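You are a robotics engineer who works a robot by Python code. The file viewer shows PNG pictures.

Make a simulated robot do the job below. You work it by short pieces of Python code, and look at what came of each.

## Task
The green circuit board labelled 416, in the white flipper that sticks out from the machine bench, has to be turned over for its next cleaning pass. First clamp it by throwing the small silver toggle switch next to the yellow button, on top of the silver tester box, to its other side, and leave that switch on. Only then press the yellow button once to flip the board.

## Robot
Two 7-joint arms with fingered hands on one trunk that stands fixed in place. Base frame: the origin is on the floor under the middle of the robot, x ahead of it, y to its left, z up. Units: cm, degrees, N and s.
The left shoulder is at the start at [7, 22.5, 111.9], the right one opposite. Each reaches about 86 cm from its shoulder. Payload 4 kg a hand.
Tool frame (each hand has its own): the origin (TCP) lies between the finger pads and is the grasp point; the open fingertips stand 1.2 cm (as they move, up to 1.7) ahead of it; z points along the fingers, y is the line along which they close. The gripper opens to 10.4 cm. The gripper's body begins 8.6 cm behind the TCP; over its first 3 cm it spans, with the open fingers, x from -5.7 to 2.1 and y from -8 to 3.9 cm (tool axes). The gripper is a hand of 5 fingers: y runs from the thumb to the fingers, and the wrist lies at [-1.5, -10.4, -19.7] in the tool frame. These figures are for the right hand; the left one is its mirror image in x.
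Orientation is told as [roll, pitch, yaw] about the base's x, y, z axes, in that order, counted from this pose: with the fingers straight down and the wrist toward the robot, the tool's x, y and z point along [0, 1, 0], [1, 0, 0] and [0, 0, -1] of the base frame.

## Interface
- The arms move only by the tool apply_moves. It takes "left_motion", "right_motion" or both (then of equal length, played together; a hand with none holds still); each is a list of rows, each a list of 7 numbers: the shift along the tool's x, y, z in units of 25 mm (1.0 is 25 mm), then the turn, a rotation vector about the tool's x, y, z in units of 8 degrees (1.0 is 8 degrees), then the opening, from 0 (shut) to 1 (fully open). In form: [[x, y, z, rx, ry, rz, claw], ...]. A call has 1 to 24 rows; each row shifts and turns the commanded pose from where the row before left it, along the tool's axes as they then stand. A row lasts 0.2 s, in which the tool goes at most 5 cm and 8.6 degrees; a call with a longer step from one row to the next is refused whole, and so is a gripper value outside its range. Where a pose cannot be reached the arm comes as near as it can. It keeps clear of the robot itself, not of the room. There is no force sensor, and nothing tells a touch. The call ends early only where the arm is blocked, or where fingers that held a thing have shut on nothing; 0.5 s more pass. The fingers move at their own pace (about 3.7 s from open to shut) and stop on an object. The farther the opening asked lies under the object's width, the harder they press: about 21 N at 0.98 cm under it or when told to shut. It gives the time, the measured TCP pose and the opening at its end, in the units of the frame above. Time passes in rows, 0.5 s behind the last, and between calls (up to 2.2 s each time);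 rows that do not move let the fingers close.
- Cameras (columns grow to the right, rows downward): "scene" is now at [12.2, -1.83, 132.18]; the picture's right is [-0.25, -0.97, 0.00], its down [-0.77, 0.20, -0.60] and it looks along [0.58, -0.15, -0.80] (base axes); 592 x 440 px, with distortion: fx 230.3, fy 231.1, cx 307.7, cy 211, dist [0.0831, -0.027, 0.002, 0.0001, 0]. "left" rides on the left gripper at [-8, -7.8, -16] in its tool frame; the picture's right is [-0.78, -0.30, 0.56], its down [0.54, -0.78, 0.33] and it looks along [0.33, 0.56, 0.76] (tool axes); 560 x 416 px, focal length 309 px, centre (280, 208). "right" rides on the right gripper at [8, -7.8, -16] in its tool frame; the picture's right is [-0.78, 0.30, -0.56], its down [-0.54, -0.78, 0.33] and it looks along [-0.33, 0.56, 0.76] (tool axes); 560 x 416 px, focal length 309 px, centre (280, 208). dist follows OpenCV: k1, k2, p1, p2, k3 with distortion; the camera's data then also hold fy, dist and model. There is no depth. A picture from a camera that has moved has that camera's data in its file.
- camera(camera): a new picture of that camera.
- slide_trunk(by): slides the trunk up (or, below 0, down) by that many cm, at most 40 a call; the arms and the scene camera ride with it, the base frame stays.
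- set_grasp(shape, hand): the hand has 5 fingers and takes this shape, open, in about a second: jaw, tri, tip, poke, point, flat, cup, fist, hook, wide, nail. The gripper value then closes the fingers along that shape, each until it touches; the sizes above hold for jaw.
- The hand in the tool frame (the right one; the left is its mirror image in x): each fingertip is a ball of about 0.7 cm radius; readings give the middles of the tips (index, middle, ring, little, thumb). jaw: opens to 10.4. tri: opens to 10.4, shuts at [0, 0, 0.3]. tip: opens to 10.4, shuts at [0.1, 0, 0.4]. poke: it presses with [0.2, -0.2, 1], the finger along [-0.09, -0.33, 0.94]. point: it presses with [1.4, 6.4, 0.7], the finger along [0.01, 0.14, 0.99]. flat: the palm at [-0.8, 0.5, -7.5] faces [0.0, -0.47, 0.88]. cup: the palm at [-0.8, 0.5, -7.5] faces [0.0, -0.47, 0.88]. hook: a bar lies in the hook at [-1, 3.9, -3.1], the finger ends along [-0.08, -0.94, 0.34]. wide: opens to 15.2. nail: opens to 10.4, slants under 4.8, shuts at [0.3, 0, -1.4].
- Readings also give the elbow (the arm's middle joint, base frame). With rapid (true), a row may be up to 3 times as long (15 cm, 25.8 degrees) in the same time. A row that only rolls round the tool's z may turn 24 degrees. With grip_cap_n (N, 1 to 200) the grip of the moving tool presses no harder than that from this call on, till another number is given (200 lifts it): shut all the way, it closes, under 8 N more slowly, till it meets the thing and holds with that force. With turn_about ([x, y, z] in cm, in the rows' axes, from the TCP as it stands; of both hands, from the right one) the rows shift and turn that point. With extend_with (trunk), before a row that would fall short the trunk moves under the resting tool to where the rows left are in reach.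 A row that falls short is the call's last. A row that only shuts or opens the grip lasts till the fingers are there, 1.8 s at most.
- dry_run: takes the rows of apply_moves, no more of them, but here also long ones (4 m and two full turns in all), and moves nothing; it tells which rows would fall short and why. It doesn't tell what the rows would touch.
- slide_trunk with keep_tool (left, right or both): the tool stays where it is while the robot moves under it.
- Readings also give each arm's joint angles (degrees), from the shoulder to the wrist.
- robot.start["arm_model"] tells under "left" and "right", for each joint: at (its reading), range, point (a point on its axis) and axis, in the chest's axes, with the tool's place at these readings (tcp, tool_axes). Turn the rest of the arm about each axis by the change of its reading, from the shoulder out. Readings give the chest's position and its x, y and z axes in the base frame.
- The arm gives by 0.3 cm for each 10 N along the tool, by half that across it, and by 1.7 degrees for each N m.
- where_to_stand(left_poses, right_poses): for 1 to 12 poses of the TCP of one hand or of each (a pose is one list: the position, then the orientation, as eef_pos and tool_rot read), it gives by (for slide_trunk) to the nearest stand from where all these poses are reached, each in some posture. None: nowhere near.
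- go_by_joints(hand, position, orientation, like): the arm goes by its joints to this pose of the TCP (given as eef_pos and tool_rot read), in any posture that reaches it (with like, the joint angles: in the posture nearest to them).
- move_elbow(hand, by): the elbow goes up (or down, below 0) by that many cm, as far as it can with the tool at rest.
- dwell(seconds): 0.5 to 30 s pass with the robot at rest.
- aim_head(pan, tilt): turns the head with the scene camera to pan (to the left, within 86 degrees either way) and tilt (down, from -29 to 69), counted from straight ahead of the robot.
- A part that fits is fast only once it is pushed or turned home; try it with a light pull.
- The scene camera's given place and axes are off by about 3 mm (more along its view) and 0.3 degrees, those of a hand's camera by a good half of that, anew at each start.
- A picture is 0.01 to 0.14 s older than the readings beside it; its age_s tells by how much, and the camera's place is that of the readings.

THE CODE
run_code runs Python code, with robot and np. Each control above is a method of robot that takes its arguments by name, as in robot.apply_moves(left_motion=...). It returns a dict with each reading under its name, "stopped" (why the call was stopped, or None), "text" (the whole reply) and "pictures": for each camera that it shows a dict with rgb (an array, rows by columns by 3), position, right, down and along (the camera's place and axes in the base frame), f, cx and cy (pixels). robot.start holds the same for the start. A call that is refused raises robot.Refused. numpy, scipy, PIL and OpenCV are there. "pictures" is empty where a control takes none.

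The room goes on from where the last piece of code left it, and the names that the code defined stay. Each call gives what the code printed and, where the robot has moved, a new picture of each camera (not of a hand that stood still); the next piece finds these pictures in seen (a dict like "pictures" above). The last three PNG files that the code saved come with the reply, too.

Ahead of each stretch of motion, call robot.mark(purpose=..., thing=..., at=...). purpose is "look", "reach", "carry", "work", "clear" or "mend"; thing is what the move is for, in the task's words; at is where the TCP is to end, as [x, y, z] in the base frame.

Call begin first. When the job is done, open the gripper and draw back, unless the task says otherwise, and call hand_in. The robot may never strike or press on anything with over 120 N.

Request:
begin()

```text
The code runs in /workdir/runs/start0.
clock: 0.0
left_eef_pos: [56.26, 29.05, 120.03]
left_tool_rot: [0.0, -0.1, -0.1]
left_gripper_width: 10.34
left_shape: jaw
left_fingertips: [[-0.51, 5.82, 0.27], [1.11, 5.95, 0.33], [2.78, 6.01, 0.0], [4.28, 5.65, -1.93], [0.04, -5.91, 0.17]]
left_joint angles: [92.2, 40.5, -36.9, 88.9, 60.8, -115.2, 29.4]
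left_elbow: [32.85, 43.09, 114.41]
right_eef_pos: [54.96, -21.06, 116.63]
right_tool_rot: [0.0, -0.1, 0.0]
right_gripper_width: 10.36
right_shape: jaw
right_fingertips: [[0.57, 5.8, 0.32], [-1.12, 5.87, 0.42], [-2.88, 5.9, -0.02], [-4.26, 5.65, -1.93], [0.02, -5.93, 0.19]]
right_joint angles: [89.8, 36.1, -41.8, 98.6, 61.7, -115.2, 43.3]
right_elbow: [34.52, -40.87, 113.38]
trunk travel left (down, up): [-61.4, 32.6]
chest position: [-0.09, -0.02, 111.96]
chest axes: [[1.0, -0.0002, -0.0002], [0.0002, 1.0, 0.0], [0.0002, 0.0, 1.0]]
head pan, tilt: [-14.3, 53.1]
at 0 s; pictures: scene, right, left
```

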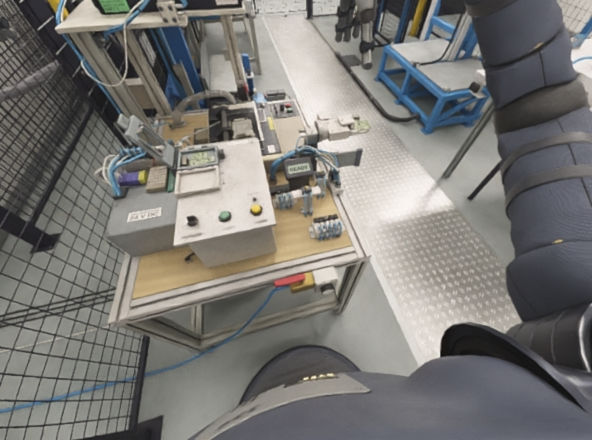

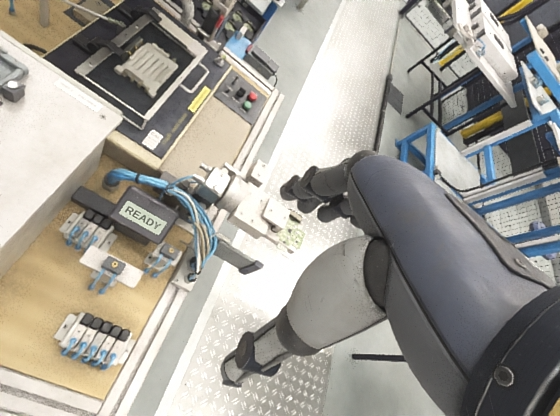

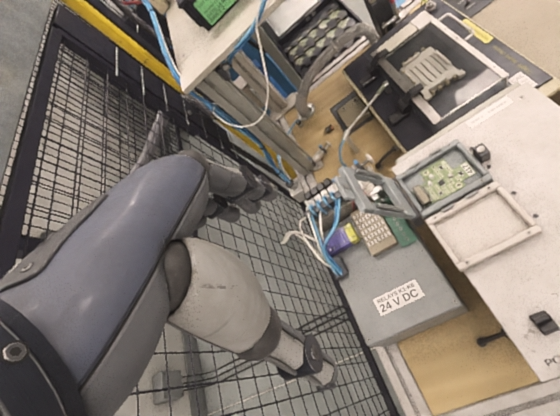

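```python
from PIL import Image
import cv2
print(robot.start.keys())
P=robot.start['pictures']
for k,v in P.items():
    print(k,{a:(b if a!='rgb' else b.shape) for a,b in v.items()})
def crop(p,box,s,name):
    im=Image.fromarray(p['rgb']).crop(box)
    im=im.resize((im.width*s,im.height*s),Image.BICUBIC); im.save(name)
crop(P['scene'],(160,130,300,270),7,'a.png')
crop(P['scene'],(260,90,400,230),7,'b.png')
print(robot.start['arm_model'])
```

```text
dict_keys(['stopped', 'text', 'clock', 'left_eef_pos', 'left_tool_rot', 'left_gripper_width', 'left_shape', 'left_fingertips', 'left_joint angles', 'left_elbow', 'right_eef_pos', 'right_tool_rot', 'right_gripper_width', 'right_shape', 'right_fingertips', 'right_joint angles', 'right_elbow', 'trunk travel left (down, up)', 'chest position', 'chest axes', 'head pan, tilt', 'pictures', 'arm_model'])
scene {'position': array([ 12.2 ,  -1.83, 132.18]), 'right': array([-2.477e-01, -9.688e-01,  1.000e-04]), 'down': array([-0.7748,  0.198 , -0.6004]), 'along': array([ 0.5816, -0.1488, -0.7997]), 'f': 230.3, 'cx': 307.7, 'cy': 211.0, 'fy': 231.1, 'dist': array([ 0.0831, -0.027 ,  0.002 ,  0.0001,  0.    ]), 'model': 'radial', 'age_s': 0.023, 'rgb': (440, 592, 3)}
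right {'position': array([ 47.25, -13.1 , 132.57]), 'right': array([ 0.2955, -0.7757,  0.5578]), 'down': array([-0.7771, -0.5347, -0.3319]), 'along': array([ 0.5557, -0.3353, -0.7608]), 'f': 308.7, 'cx': 280.0, 'cy': 208.0, 'age_s': 0.039, 'rgb': (416, 560, 3)}
left {'position': array([ 48.68,  21.07, 135.96]), 'right': array([-0.2956, -0.7766, -0.5564]), 'down': array([-0.7763,  0.5347, -0.3339]), 'along': array([ 0.5568,  0.3332, -0.7608]), 'f': 308.7, 'cx': 280.0, 'cy': 208.0, 'age_s': 0.019, 'rgb': (416, 560, 3)}
{'left': {'at': [92.24, 40.53, -36.95, 88.86, 60.79, -115.17, 29.36], 'range': [[-66.0, 170.0], [-23.0, 147.0], [-147.0, 147.0], [2.0, 144.0], [-164.0, 164.0], [-115.0, 115.0], [-172.0, 172.0]], 'point': [[6.98, 15.5, 0.01], [6.98, 22.5, 0.01], [14.5, 28.93, 0.31], [32.76, 43.03, 2.62], [37.97, 39.94, 10.73], [45.85, 30.58, 27.9], [49.16, 30.58, 23.51]], 'axis': [[0.0, -1.0, 0.0], [-0.0394, 0.0, 0.9992], [-0.7595, -0.6498, -0.0299], [0.5426, -0.6074, -0.5802], [-0.3739, 0.4438, -0.8144], [-0.3917, -0.8715, -0.2951], [-0.6019, 0.0001, 0.7986]], 'slides': [False, False, False, False, False, False, False], 'tcp': [56.3, 29.08, 8.17], 'tool_axes': [[0.0001, 1.0, 0.0], [1.0, -0.0001, 0.0001], [0.0001, 0.0, -1.0]]}, 'right': {'at': [89.84, 36.14, -41.83, 98.62, 61.69, -115.17, 43.29], 'range': [[-66.0, 170.0], [-23.0, 147.0], [-147.0, 147.0], [2.0, 144.0], [-164.0, 164.0], [-115.0, 115.0], [-172.0, 172.0]], 'point': [[6.98, -15.5, 0.01], [6.98, -22.5, 0.01], [14.97, -28.34, -0.01], [34.42, -40.89, 1.42], [38.81, -35.73, 8.94], [44.5, -22.64, 24.46], [47.81, -22.65, 20.07]], 'axis': [[0.0, -1.0, 0.0], [-0.0026, 0.0, -1.0], [0.8076, -0.5897, -0.0022], [-0.4377, -0.6018, 0.6681], [0.2698, 0.6209, 0.736], [0.5476, -0.7276, 0.4131], [0.6021, -0.0001, -0.7984]], 'slides':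 [False, False, False, False, False, False, False], 'tcp': [54.95, -21.15, 4.74], 'tool_axes': [[-0.0003, 1.0, -0.0003], [1.0, 0.0003, 0.0004], [0.0004, -0.0003, -1.0]]}}
at 0 s; pictures: a.png, b.png
```

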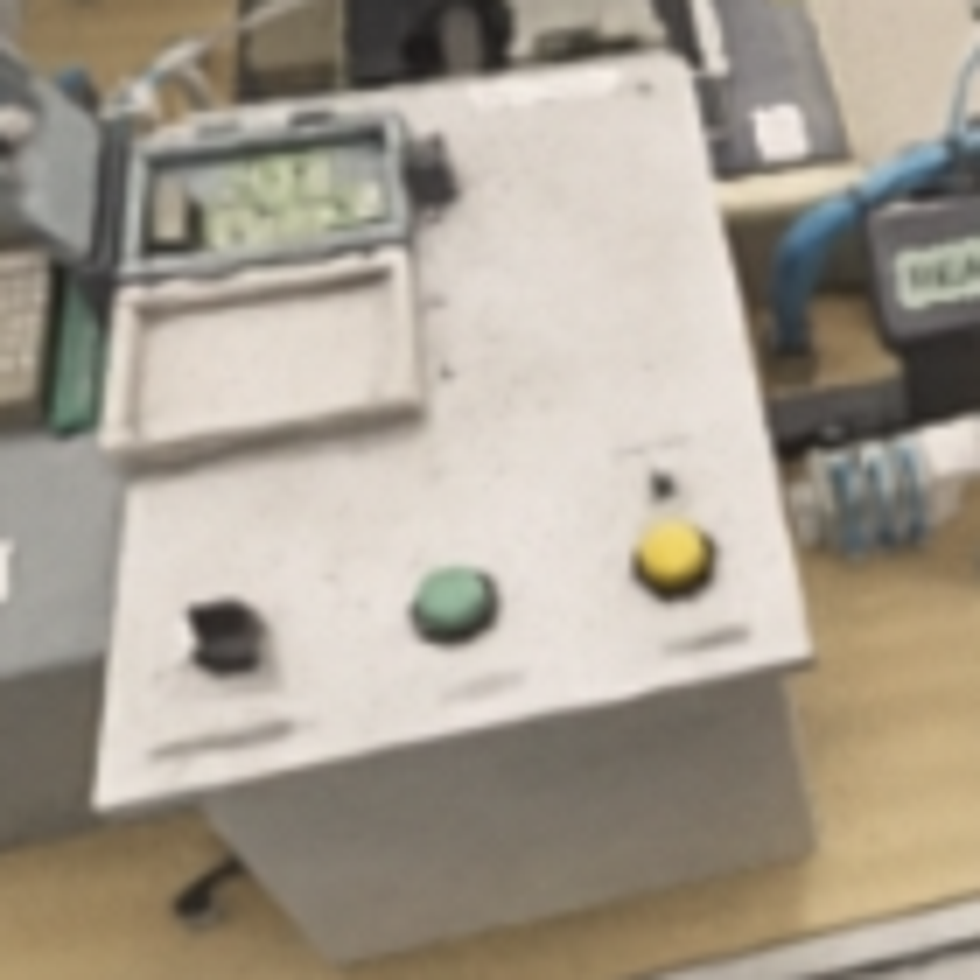

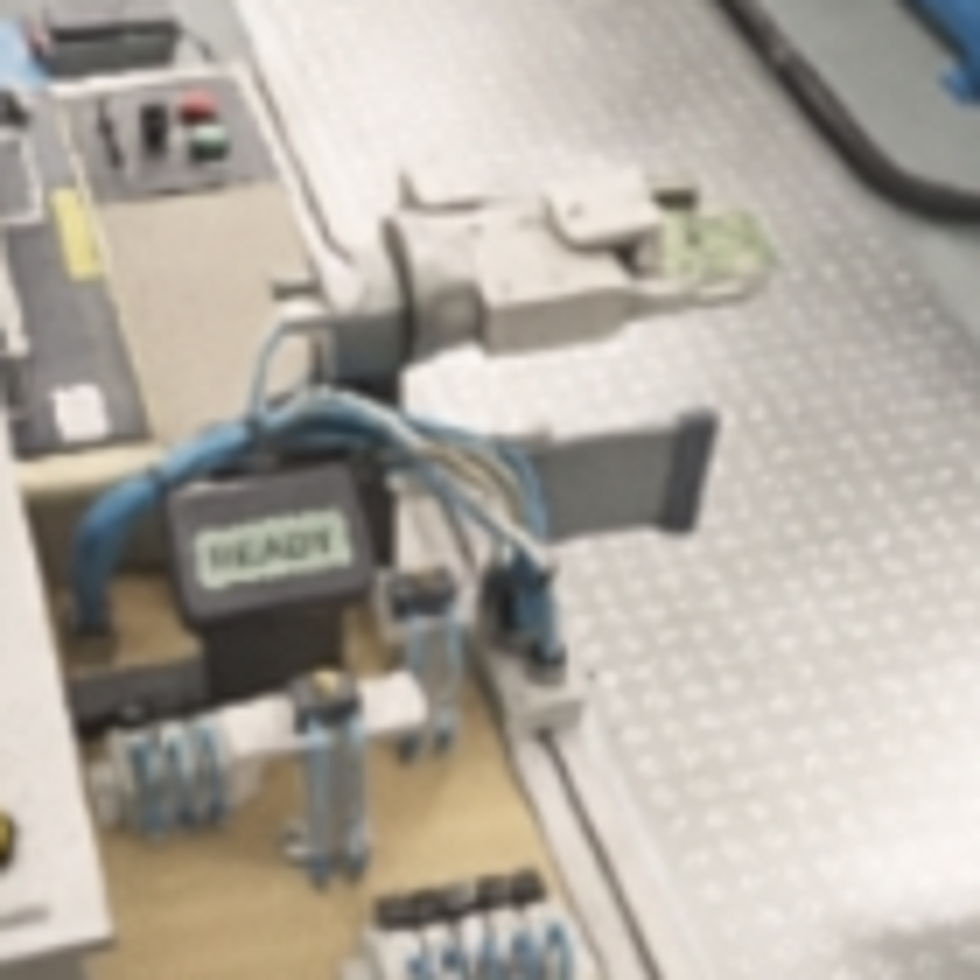

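```python
crop(P['left'],(380,70,560,400),4,'a.png')
crop(P['right'],(0,20,180,300),4,'b.png')
crop(P['right'],(190,140,330,280),7,'c.png')
```

```text
at 0 s; pictures: a.png, b.png, c.png
```

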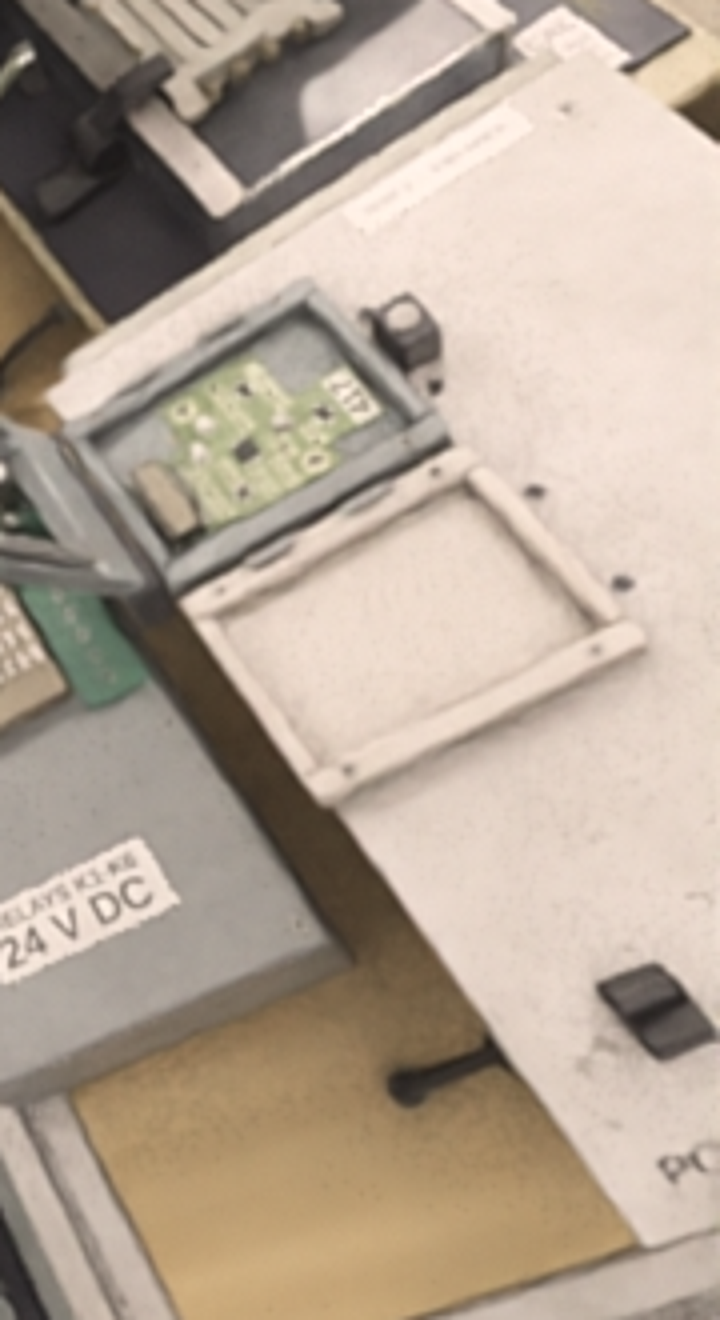

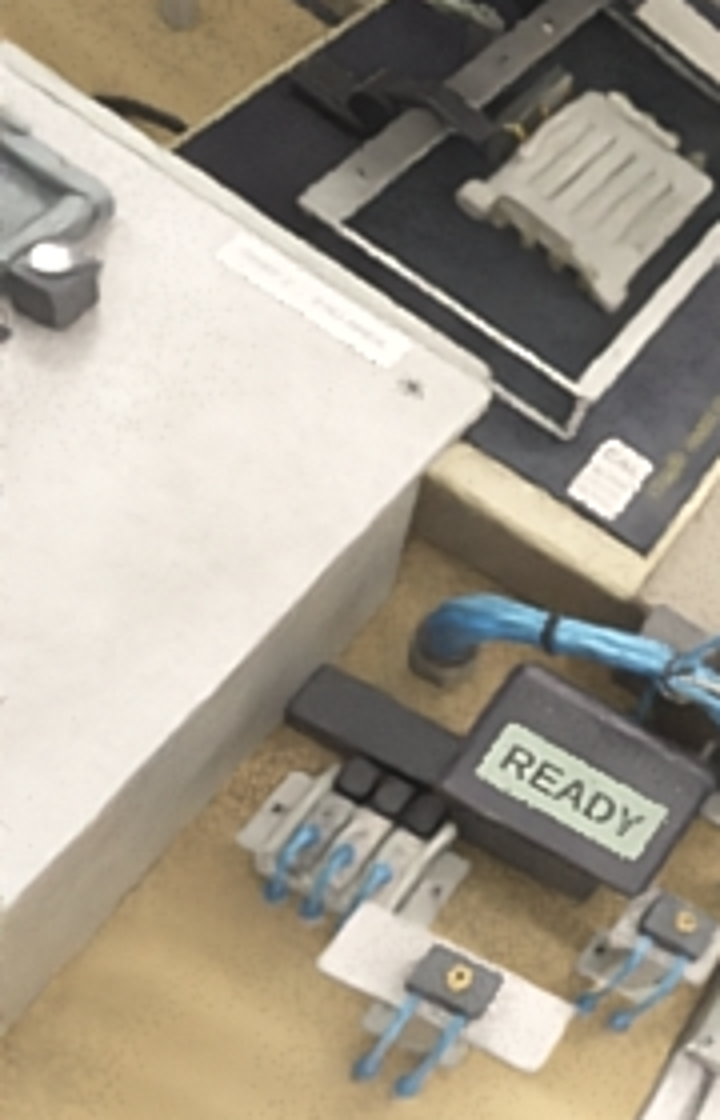

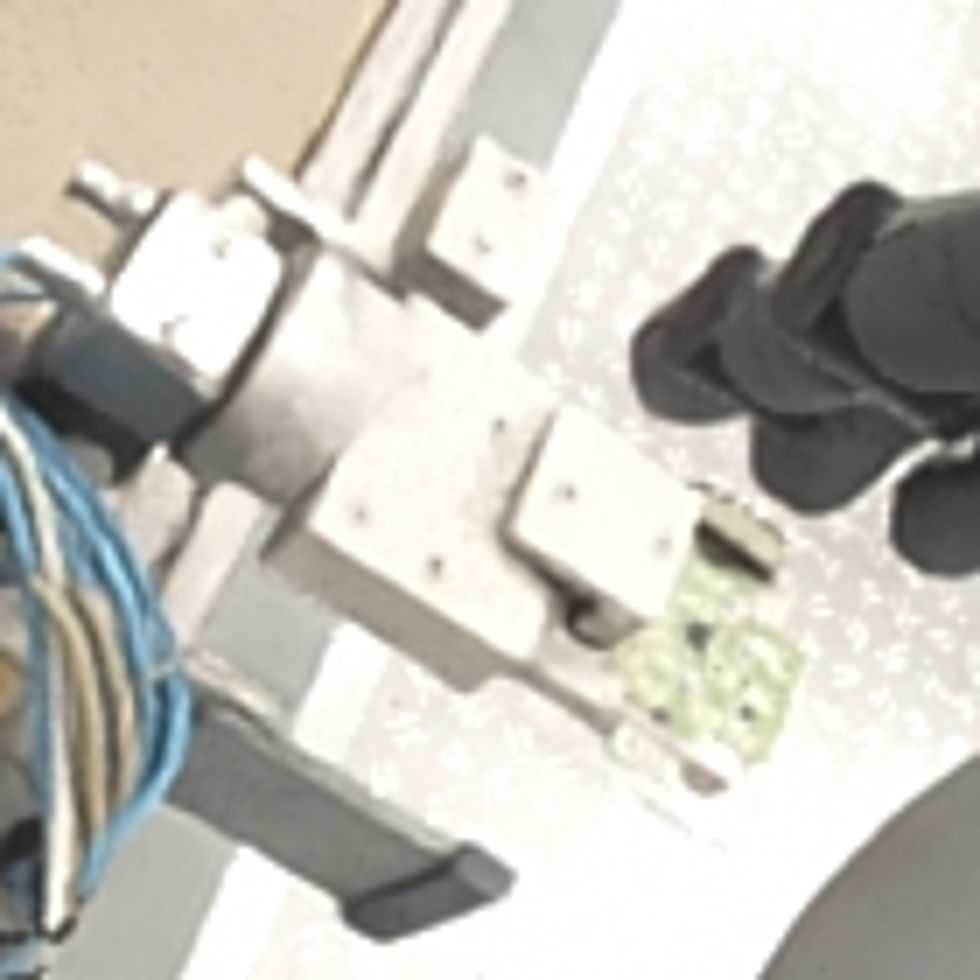

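```python
def ray(p,u,v):
    if 'dist' in p:
        K=np.array([[p['f'],0,p['cx']],[0,p['fy'],p['cy']],[0,0,1.]])
        x,y=cv2.undistortPoints(np.array([[[u,v]]],float),K,np.array(p['dist']))[0,0]
    else:
        x,y=(u-p['cx'])/p['f'],(v-p['cy'])/p['f']
    d=x*np.array(p['right'])+y*np.array(p['down'])+np.array(p['along'])
    return np.array(p['position'],float),d/np.linalg.norm(d)
def proj(p,X):
    d=np.array(X,float)-p['position']
    c=np.array([d@p['right'],d@p['down'],d@p['along']])
    if 'dist' in p:
        K=np.array([[p['f'],0,p['cx']],[0,p['fy'],p['cy']],[0,0,1.]])
        return cv2.projectPoints(c[None],np.zeros(3),np.zeros(3),K,np.array(p['dist']))[0][0,0]
    return np.array([p['cx']+p['f']*c[0]/c[2],p['cy']+p['f']*c[1]/c[2]])
def tri(*rs):
    A=np.zeros((3,3));b=np.zeros(3)
    for o,d in rs:
        M=np.eye(3)-np.outer(d,d);A+=M;b+=M@o
    X=np.linalg.solve(A,b)
    return X.round(2),[round(float(np.linalg.norm(np.cross(X-o,d))),2) for o,d in rs]
def onz(r,z):
    o,d=r;return (o+d*(z-o[2])/d[2]).round(2)
S=lambda x,y:ray(P['scene'],160+x/7-.5,130+y/7-.5)
L=lambda x,y:ray(P['left'],380+x/4-.5,70+y/4-.5)
R=lambda x,y:ray(P['right'],x/4-.5,20+y/4-.5)
print('screw',tri(S(645,89),L(567,108),R(411,385)))
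print('hole',tri(S(447,373),L(623,582)))
print('near left corner',tri(S(95,808),L(642,1247)))
print('frame corner',tri(S(105,447),L(320,795)))
print('knob',tri(S(225,635),L(655,1010)))
print('far right corner',tri(S(683,55),L(592,55),R(492,385)))
for z in (94,95,96,97,98):
    print(z,onz(S(662,486),z),onz(S(674,552),z+1),onz(S(812,657),z),onz(S(455,600),z+1))
```

```text
screw (array([76.42, -0.21, 86.35]), [0.33, 0.29, 0.16])
hole (array([60.47,  9.26, 86.44]), [0.17, 0.17])
near left corner (array([44.11, 20.47, 86.17]), [0.15, 0.15])
frame corner (array([58.38, 20.66, 87.63]), [0.21, 0.21])
knob (array([49.22, 16.51, 87.14]), [0.2, 0.2])
far right corner (array([78.07, -2.18, 86.52]), [0.31, 0.18, 0.27])
94 [45.96  1.42 94.  ] [42.5   1.29 95.  ] [38.59 -1.97 94.  ] [42.31  7.4  95.  ]
95 [45.07  1.34 95.  ] [41.69  1.2  96.  ] [37.9  -1.97 95.  ] [41.5   7.15 96.  ]
96 [44.19  1.25 96.  ] [40.87  1.12 97.  ] [37.21 -1.96 96.  ] [40.69  6.9  97.  ]
97 [43.3   1.17 97.  ] [40.06  1.03 98.  ] [36.51 -1.96 97.  ] [39.88  6.66 98.  ]
98 [42.42  1.08 98.  ] [39.24  0.95 99.  ] [35.82 -1.96 98.  ] [39.07  6.41 99.  ]
at 0 s; pictures: none, as the robot has not moved
```

```python
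z=86.3
print(onz(S(662,486),z+.3),onz(S(674,552),z+1.3),onz(S(674,565),z+.3),onz(S(812,657),z),onz(S(455,600),z+1))
ims=[robot.camera(camera='scene')['pictures']['scene']['rgb'].astype(float) for i in range(8)]
m=np.mean(ims,0).astype(np.uint8)
crop({'rgb':m},(238,185,278,228),22,'a.png')
print(robot.camera(camera='scene')['text'])
```

```text
[52.5   2.06 86.6 ] [48.53  1.91 87.6 ] [48.77  2.06 86.6 ] [43.91 -2.   86.3 ] [48.55  9.31 87.3 ]
taken
at 0 s; pictures: a.png
```

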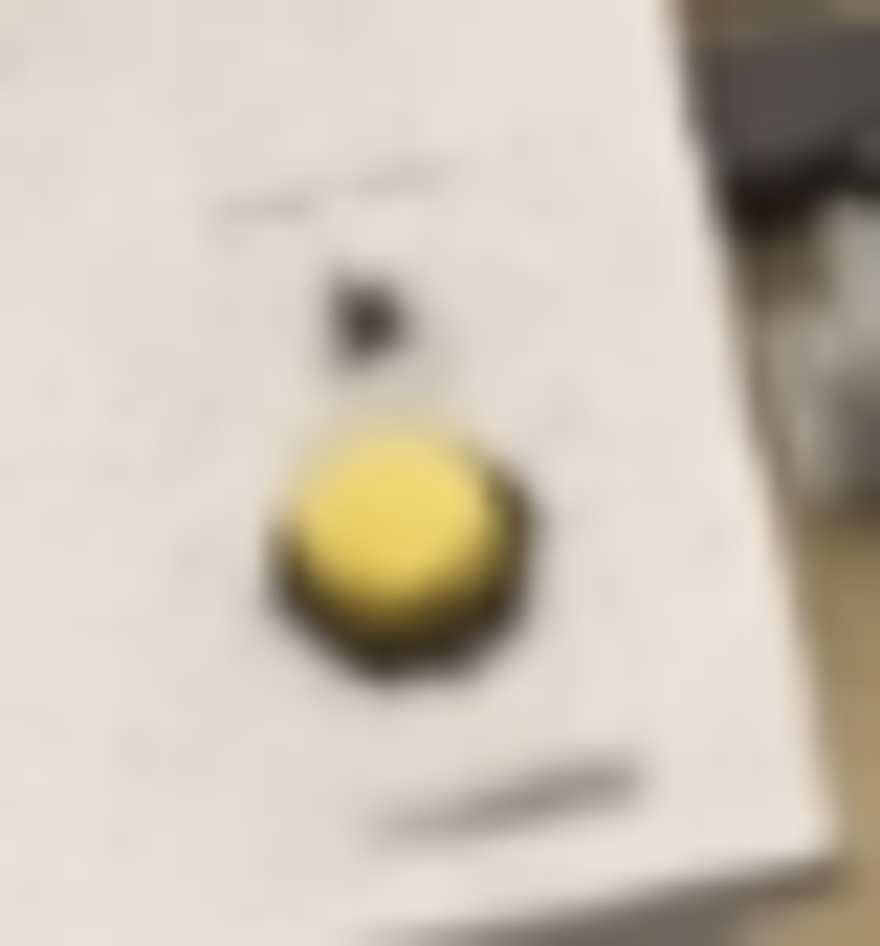

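```python
from scipy.spatial.transform import Rotation as Rot, Slerp
R0=np.array([[0,1,0],[1,0,0],[0,0,-1.]]).T
def RM(rpy): return Rot.from_euler('xyz',rpy,degrees=True).as_matrix()@R0
def rows_for(p0,r0,poses,g):
    rows=[];p=np.array(p0,float);Rm=r0
    for q,Q in poses:
        d=Rm.T@(np.array(q)-p)/2.5
        w=Rot.from_matrix(Rm.T@Q).as_rotvec(degrees=True)/8
        rows.append([*map(float,d),*map(float,w),g]);p=np.array(q,float);Rm=Q
    return rows
def seg(p0,r0,p1,r1,n,ease=True):
    sl=Slerp([0,1],Rot.from_matrix([r0,r1]));out=[]
    for i in range(1,n+1):
        t=i/n
        if ease: t=0.5*t+0.5*(3*t*t-2*t**3)
        out.append((np.array(p0)*(1-t)+np.array(p1)*t,sl(min(t,1)).as_matrix()))
    return out
st=robot.start
p0=np.array(st['right_eef_pos']);r0=RM(st['right_tool_rot'])
H=[52.0,0.5,94.0];O=[0,-15,0]
rows=rows_for(p0,r0,seg(p0,r0,H,RM(O),12),1.0)
print(robot.dry_run(right_motion=rows)['text'])
print(robot.where_to_stand(right_poses=[H+O,[52,2,87]+O,[48.6,2,87]+O])['text'])
```

```text
every row is in reach
right fingertips at the last pose, as now bent (base frame): [[57.7, 1.0, 95.2], [57.8, -0.7, 95.1], [57.7, -2.4, 95.5], [57.0, -3.9, 97.3], [46.3, 0.4, 92.3]]
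by: 0.0
at 0 s; pictures: scene
```

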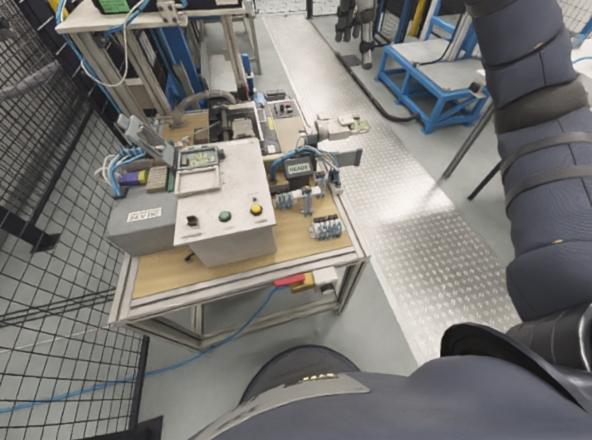

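```python
robot.mark(purpose='reach',thing='small silver toggle switch',at=H)
r=robot.set_grasp(shape='poke',hand='right');print(r['text'])
p0=np.array(r['right_eef_pos']);r0=RM(r['right_tool_rot'])
rows=rows_for(p0,r0,seg(p0,r0,H,RM(O),12),1.0)
r=robot.apply_moves(right_motion=rows);print(r['text'])
```

```text
clock: 1.6
left_eef_pos: [56.25, 29.06, 120.04]
left_tool_rot: [0.0, -0.1, -0.1]
left_gripper_width: 10.34
left_shape: jaw
left_fingertips: [[-0.51, 5.82, 0.27], [1.11, 5.95, 0.33], [2.78, 6.01, 0.0], [4.28, 5.65, -1.93], [0.04, -5.91, 0.17]]
left_joint angles: [92.2, 40.5, -36.9, 88.9, 60.8, -115.2, 29.4]
left_elbow: [32.85, 43.09, 114.41]
right_eef_pos: [54.95, -21.05, 116.63]
right_tool_rot: [0.0, -0.1, 0.0]
right_gripper_width: 0.01
right_shape: poke
right_fingertips: [[0.13, 0.7, 0.52], [-0.9, -0.5, -4.43], [-2.54, -0.74, -4.98], [-3.8, -0.89, -5.65], [1.07, 0.06, -3.87]]
right_joint angles: [89.8, 36.1, -41.8, 98.6, 61.7, -115.2, 43.3]
right_elbow: [34.52, -40.87, 113.38]
trunk travel left (down, up): [-61.4, 32.6]
chest position: [-0.1, -0.02, 111.96]
chest axes: [[1.0, 0.0, -0.0001], [0.0, 1.0, 0.0], [0.0001, 0.0, 1.0]]
head pan, tilt: [-14.3, 53.1]
clock: 4.5
left_eef_pos: [56.29, 29.08, 120.01]
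left_tool_rot: [0.0, -0.1, -0.1]
left_gripper_width: 10.34
left_shape: jaw
left_fingertips: [[-0.51, 5.82, 0.27], [1.11, 5.95, 0.33], [2.78, 6.01, 0.0], [4.28, 5.65, -1.93], [0.04, -5.91, 0.17]]
left_joint angles: [92.1, 40.6, -37.0, 89.0, 60.8, -115.1, 29.4]
left_elbow: [32.71, 43.02, 114.55]
right_eef_pos: [51.88, 0.47, 93.78]
right_tool_rot: [-0.3, -14.9, 0.0]
right_gripper_width: 0.01
right_shape: poke
right_fingertips: [[0.17, 0.01, 0.27], [-0.85, -0.36, -4.67], [-2.51, -0.71, -5.47], [-3.74, -0.88, -6.26], [0.58, -0.37, -4.06]]
right_joint angles: [77.7, 19.5, -81.0, 117.2, 29.0, -100.9, 86.0]
right_elbow: [37.95, -31.91, 105.3]
right joints allow a turn about the tool's z of: [80.0, -250.0]
trunk travel left (down, up): [-61.4, 32.6]
chest position: [-0.01, -0.03, 111.9]
chest axes: [[1.0, 0.0, -0.0002], [0.0, 1.0, -0.0002], [0.0002, 0.0002, 1.0]]
head pan, tilt: [-14.3, 53.1]
at 4 s; pictures: scene, right
```

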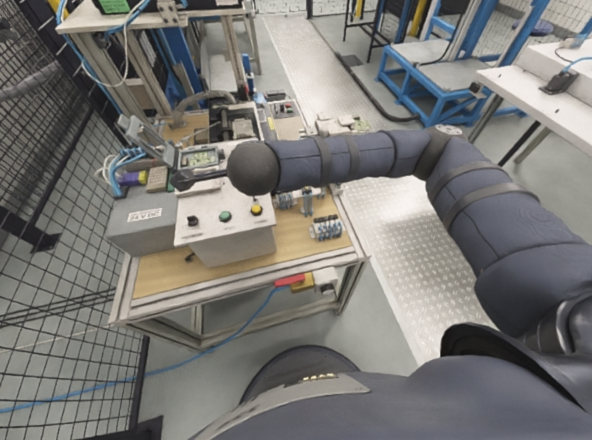

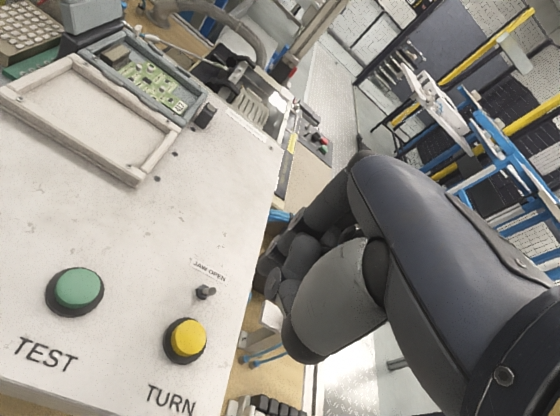

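```python
def avg(cam,n=8):
    ps=[robot.camera(camera=cam)['pictures'][cam] for i in range(n)]
    p=dict(ps[-1]);p['rgb']=np.mean([q['rgb'].astype(float) for q in ps],0).round().astype(np.uint8);return p
A=avg('right');print({a:b for a,b in A.items() if a!='rgb'})
crop(A,(175,250,245,320),14,'a.png')
crop(A,(140,230,320,410),6,'b.png')
r=robot.dry_run(right_motion=[[0,0,0,0,0,0,1]]);print(r['text'])
```

```text
{'position': array([ 40.4 ,   8.54, 107.41]), 'right': array([ 0.1405, -0.7731,  0.6185]), 'down': array([-0.6668, -0.5357, -0.5182]), 'along': array([ 0.7319, -0.3396, -0.5907]), 'f': 308.7, 'cx': 280.0, 'cy': 208.0, 'age_s': 0.033}
every row is in reach
right fingertips at the last pose, as now bent (base frame): [[52.1, 0.6, 93.7], [50.4, -0.5, 98.4], [49.9, -2.1, 99.1], [49.6, -3.3, 99.8], [50.6, 1.0, 97.9]]
at 4 s; pictures: scene, a.png, b.png
```

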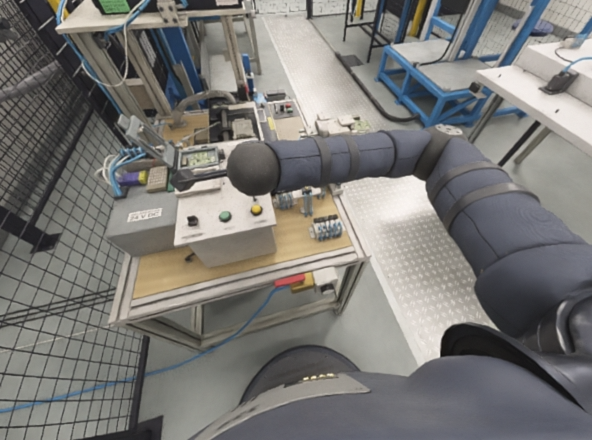

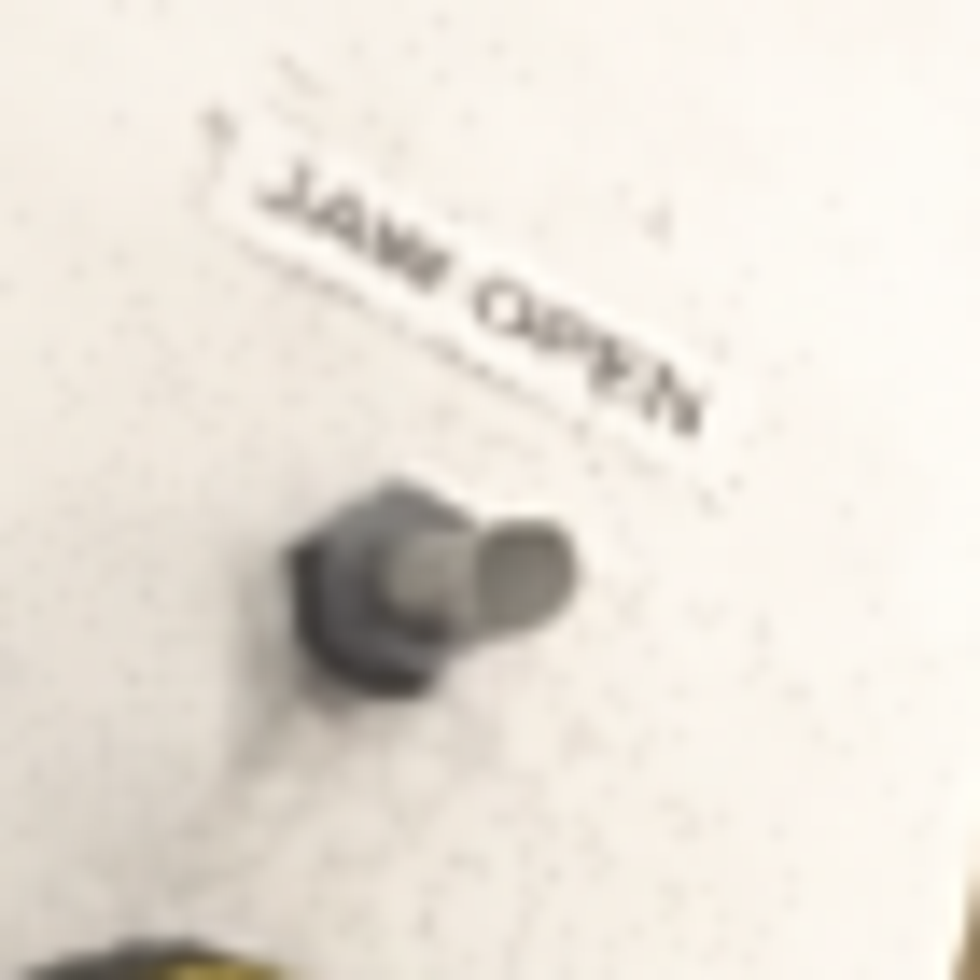

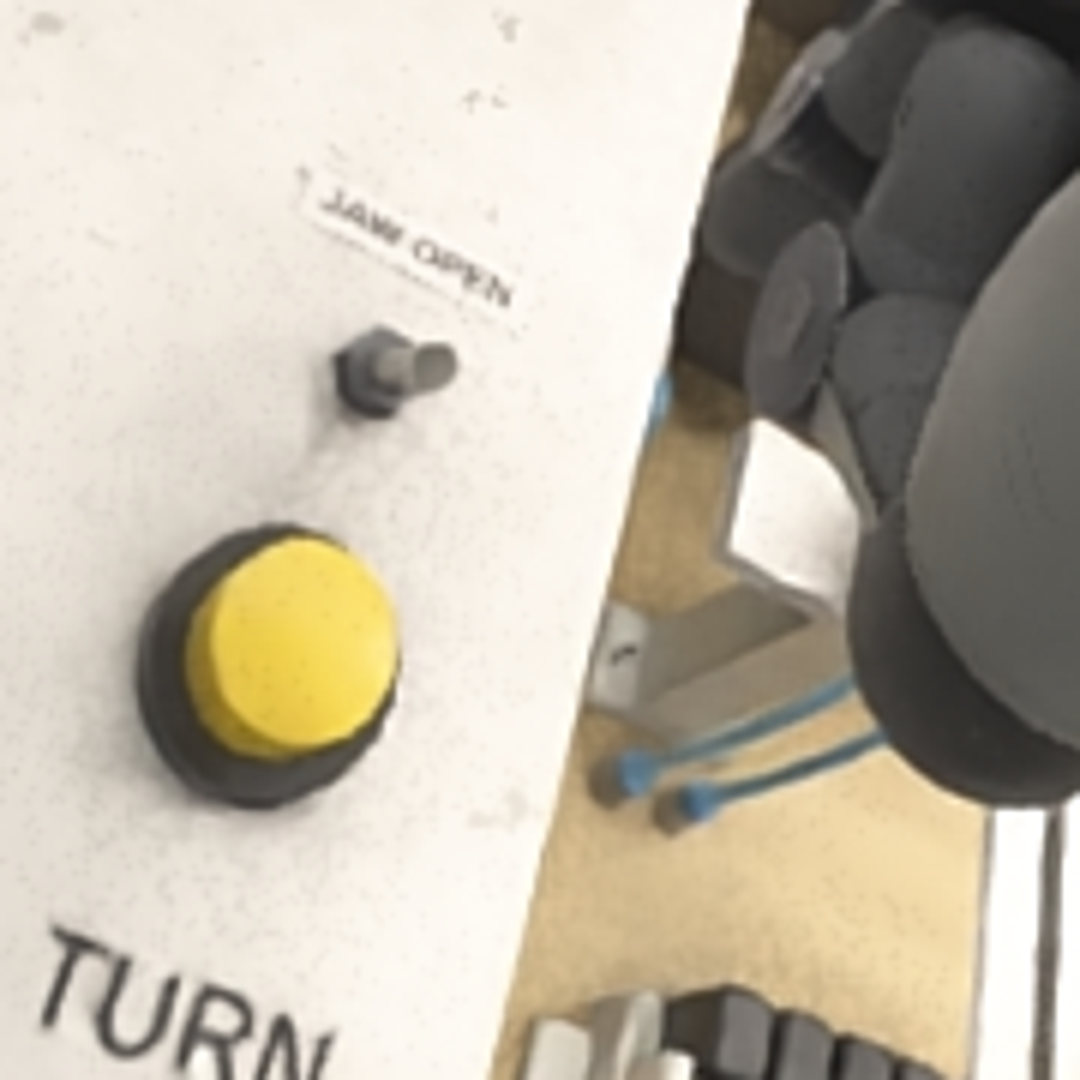

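```python
Aa=lambda x,y:ray(A,175+x/14-.5,250+y/14-.5)
Ab=lambda x,y:ray(A,140+x/6-.5,230+y/6-.5)
Sm=lambda x,y:ray(P['scene'],238+x/22-.5,185+y/22-.5)
print('yellow top',tri(Ab(303,642),Sm(395,512)))
print('hole',tri(ray(A,157,179),L(623,582),S(447,373)))
print('hole2',tri(ray(A,175,153),L(535,491)))
for z in (86.3,86.6): print('nut',onz(Aa(380,595),z),onz(Aa(400,578),z))
for z in np.arange(87,89.1,.3): print('tip',onz(Aa(525,573),z), (proj(P['scene'],onz(Aa(525,573),z))+.5-[238,185])*22)
print('label',onz(Aa(480,305),86.3),onz(Aa(260,200),86.3),onz(Aa(695,435),86.3))
print('ring',onz(Ab(262,672),86.3))
for z in (87.3,87.6,87.9):print('yellow',onz(Ab(303,642),z))
print('edge',onz(Ab(750,0),86.3),onz(Ab(490,1080),86.3))
crop(A,(120,80,300,200),6,'a.png')
B=avg('scene');crop(B,(238,185,278,228),22,'b.png')
```

```text
yellow top (array([48.53,  1.91, 87.9 ]), [0.05, 0.05])
hole (array([60.48,  9.18, 86.23]), [0.22, 0.17, 0.25])
hole2 (array([64.67,  9.07, 86.02]), [0.05, 0.05])
nut [52.63  1.67 86.3 ] [52.77  1.6  86.3 ]
nut [52.45  1.77 86.6 ] [52.6  1.7 86.6]
tip [52.73  1.17 87.  ] [432.79640897 266.31924477]
tip [52.55  1.28 87.3 ] [420.53474401 262.72264131]
tip [52.37  1.39 87.6 ] [408.11861397 259.0808629 ]
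tip [52.19  1.5  87.9 ] [395.5450501  255.39304364]
tip [52.01  1.61 88.2 ] [382.81100648 251.65829519]
tip [51.83  1.71 88.5 ] [370.80908173 247.70971196]
tip [51.65  1.82 88.8 ] [357.75086461 243.87741649]
label [54.55  1.72 86.3 ] [54.46  3.16 86.3 ] [54.48  0.2  86.3 ]
ring [48.76  1.66 86.3 ]
yellow [48.82  1.67 87.3 ]
yellow [48.7   1.77 87.6 ]
yellow [48.57  1.87 87.9 ]
edge [62.17 -2.31 86.3 ] [45.84 -2.39 86.3 ]
at 4 s; pictures: a.png, b.png
```

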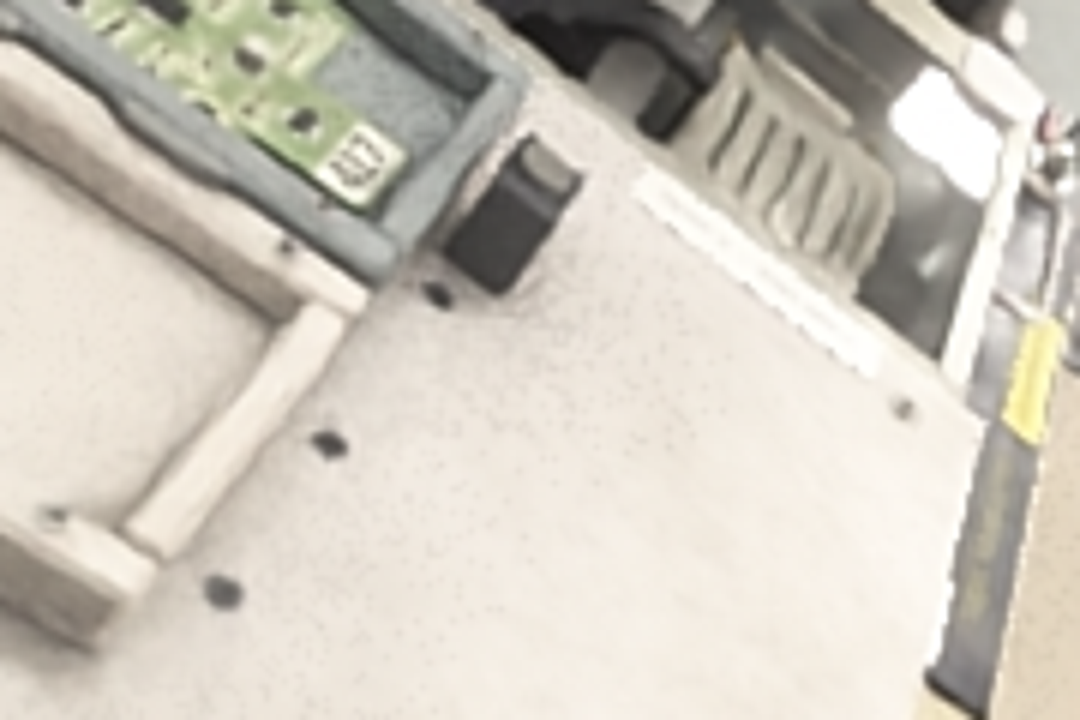

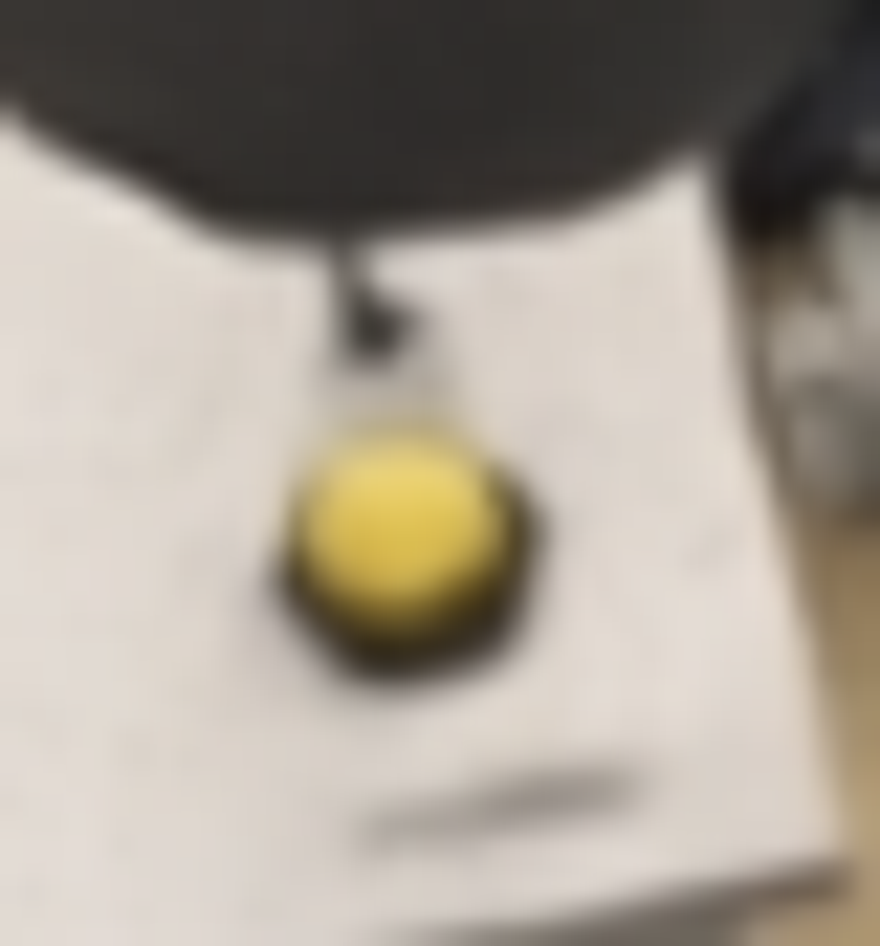

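```python
Q=RM(O);cmd=np.array(H)
off=Q@np.array([0.17,0.01,0.27]);print(off)
T=np.array([50.4,1.75,90.0])-off
robot.mark(purpose='reach',thing='small silver toggle switch',at=T.round(2).tolist())
r=robot.apply_moves(right_motion=rows_for(cmd,Q,seg(cmd,Q,T,Q,5),1.0));cmd=T
def show(r): print(r['stopped'],*[f"{k}: {r[k]}" for k in ('clock','right_eef_pos','right_tool_rot','right_fingertips','right_elbow')],sep='\n')
show(r);print(T)
C=avg('right');print({a:b for a,b in C.items() if a!='rgb'})
c=proj(C,[52.6,1.7,86.5]);print(c)
bx=(int(c[0])-30,int(c[1])-40)
crop(C,(bx[0],bx[1],bx[0]+70,bx[1]+70),14,'a.png');print(bx)
crop(C,(170,190,350,370),6,'b.png')
```

```text
[ 0.0795404   0.17       -0.25821178]
None
clock: 5.9
right_eef_pos: [50.27, 1.46, 90.26]
right_tool_rot: [-0.3, -14.9, 0.0]
right_fingertips: [[0.17, 0.01, 0.27], [-0.85, -0.36, -4.67], [-2.51, -0.71, -5.47], [-3.74, -0.88, -6.26], [0.58, -0.37, -4.06]]
right_elbow: [37.67, -30.68, 103.51]
[50.3204596   1.58       90.25821178]
{'position': array([ 38.72,   9.57, 103.63]), 'right': array([ 0.1405, -0.7743,  0.6171]), 'down': array([-0.6658, -0.5352, -0.5199]), 'along': array([ 0.7328, -0.3379, -0.5906]), 'f': 308.7, 'cx': 280.0, 'cy': 208.0, 'age_s': 0.025}
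[246.00512668 260.14981147]
(216, 220)
at 6 s; pictures: scene, right, a.png, b.png
```

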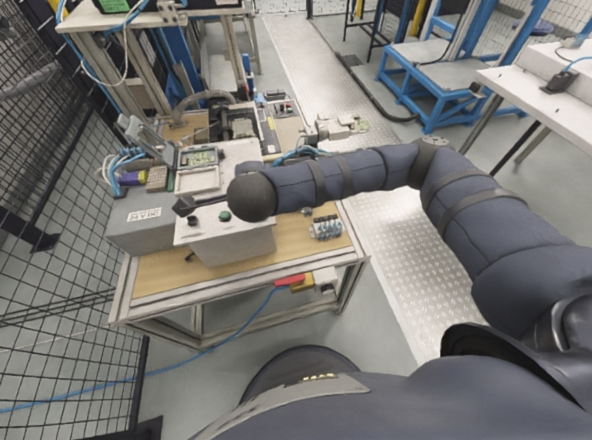

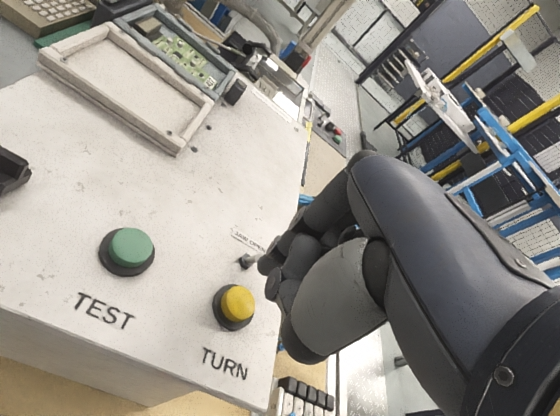

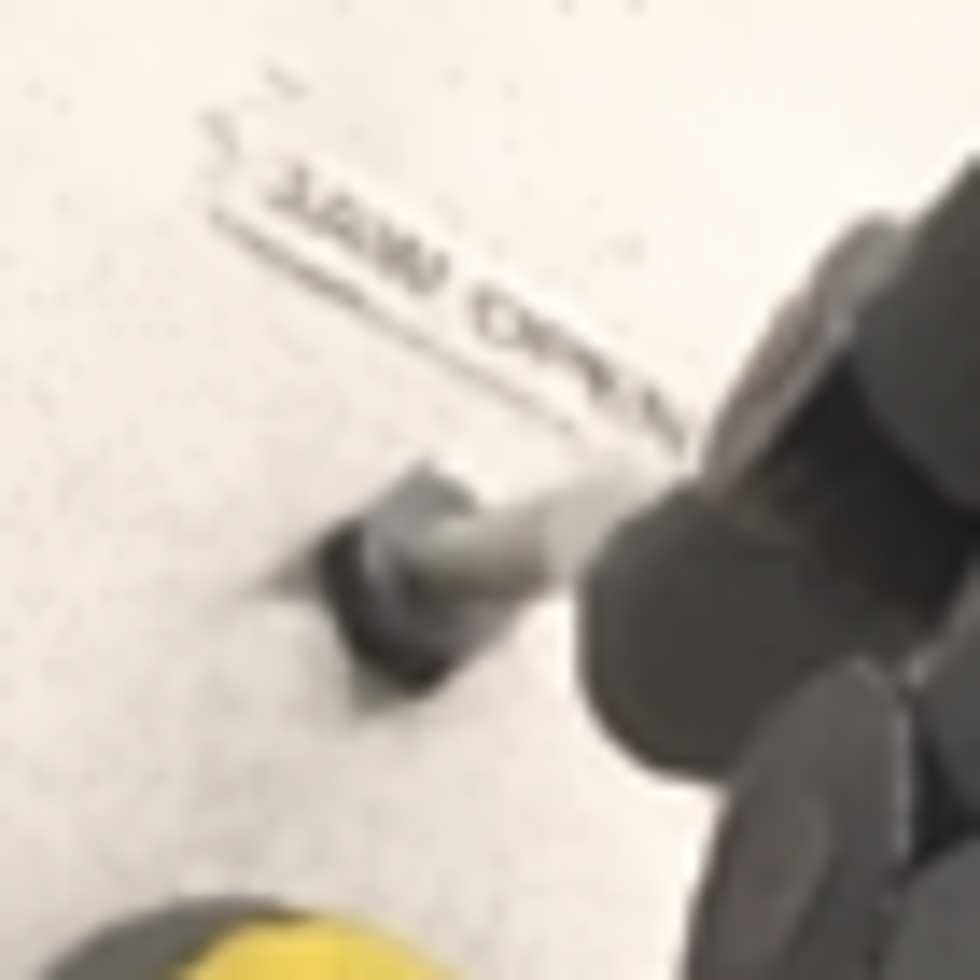

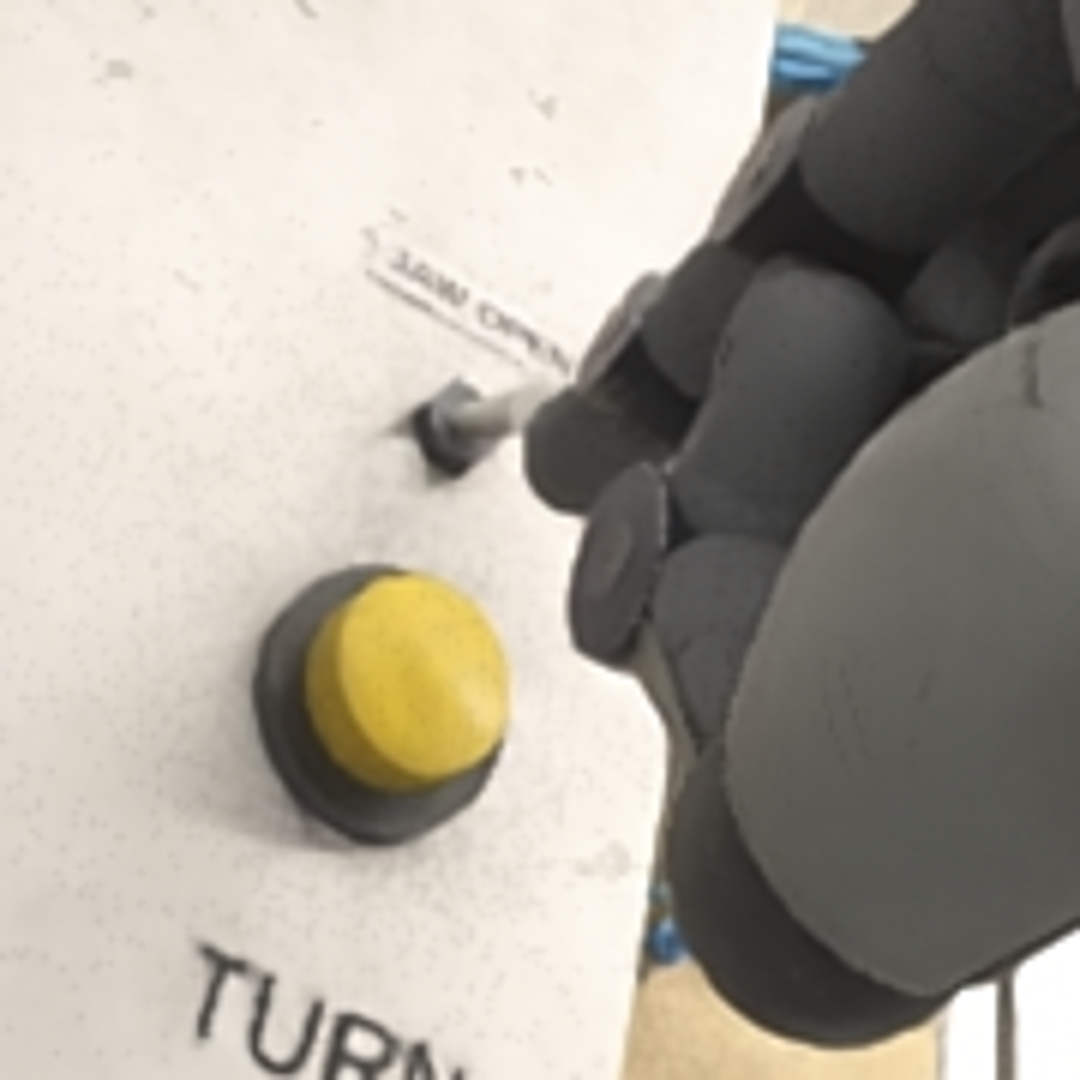

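```python
Ca=lambda x,y:ray(C,216+x/14-.5,220+y/14-.5)
Cb=lambda x,y:ray(C,170+x/6-.5,190+y/6-.5)
print('tip',tri(Aa(525,573),Ca(603,520)))
print('nut far corner',tri(Aa(400,480),Ca(425,463)))
print('lever root',tri(Aa(415,578),Ca(440,565)))
print('O',tri(Aa(503,308),Ca(497,318)))
print('speck',tri(Aa(657,225),Ca(628,248)))
print('label corner',tri(Aa(215,122),Ca(215,125)))
print('yellow',tri(Ab(303,642),Cb(422,677)))
print('T',tri(Ab(52,930),Cb(198,945)))
print('hole',tri(ray(A,120+223/6-.5,80+593/6-.5),ray(C,194,150)))
Rc=RM([-0.3,-14.9,0]);tcp=C['position']-Rc@np.array([8,-7.8,-16]);ball=tcp+Rc@np.array([0.17,0.01,0.27])
print(tcp,ball,(proj(C,ball)+.5-[216,220])*14,(proj(C,[50.35,1.63,90])+.5-[216,220])*14)
o,d=Ca(722,635);print(o+d*np.linalg.norm(ball-o), 145/14/308.7*((ball-o)@C['along']))
```

```text
tip (array([51.96,  1.66, 88.3 ]), [0.02, 0.02])
nut far corner (array([53.14,  1.9 , 86.58]), [0.01, 0.01])
lever root (array([52.81,  1.53, 86.31]), [0.01, 0.01])
O (array([54.71,  1.54, 86.14]), [0.0, 0.0])
speck (array([55.83,  0.77, 86.04]), [0.01, 0.01])
label corner (array([54.94,  3.5 , 86.03]), [0.02, 0.02])
yellow (array([48.9 ,  1.59, 87.1 ]), [0.01, 0.01])
T (array([45.73,  2.78, 86.35]), [0.02, 0.02])
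hole (array([60.55,  9.05, 85.93]), [0.06, 0.06])
[50.36103101  1.48633424 90.21430975] [50.44034855  1.6549182  89.95510293] [754.74553039 630.60027114] [761.79638088 645.32173844]
[50.40161859  1.75928431 89.86226934] 0.6488587872053327
at 6 s; pictures: none, as the robot has not moved
```

```python
way=[[50.5,1.72,89.45],[50.6,1.7,88.8],[50.8,1.68,88.35],[51.15,1.68,88.25],[51.5,1.68,88.25],[51.85,1.68,88.25],[52.15,1.68,88.25],[52.35,1.68,88.25]]
poses=[(np.array(w)-off,Q) for w in way]
robot.mark(purpose='work',thing='small silver toggle switch',at=poses[-1][0].round(2).tolist())
r=robot.apply_moves(right_motion=rows_for(cmd,Q,poses,1.0));cmd=poses[-1][0]
show(r);print(cmd)
D=avg('right');crop(D,(190,200,330,340),7,'a.png')
E=avg('scene');crop(E,(260,90,400,230),7,'b.png')
for X in ([52.7,1.62,86.4],[51.96,1.66,88.3],[53.45,1.66,88.3]): print((proj(D,X)+.5-[190,200])*7)
```

```text
None
clock: 7.9
right_eef_pos: [52.36, 1.39, 88.55]
right_tool_rot: [-0.3, -14.9, 0.0]
right_fingertips: [[0.18, 0.15, 0.31], [-0.85, -0.36, -4.67], [-2.51, -0.71, -5.47], [-3.74, -0.88, -6.26], [0.58, -0.37, -4.06]]
right_elbow: [37.55, -31.01, 102.97]
[52.2704596   1.51       88.50821178]
[452.110653   489.91077873]
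[554.13850997 469.48549774]
[581.16686357 340.42539793]
at 8 s; pictures: scene, right, a.png, b.png
```

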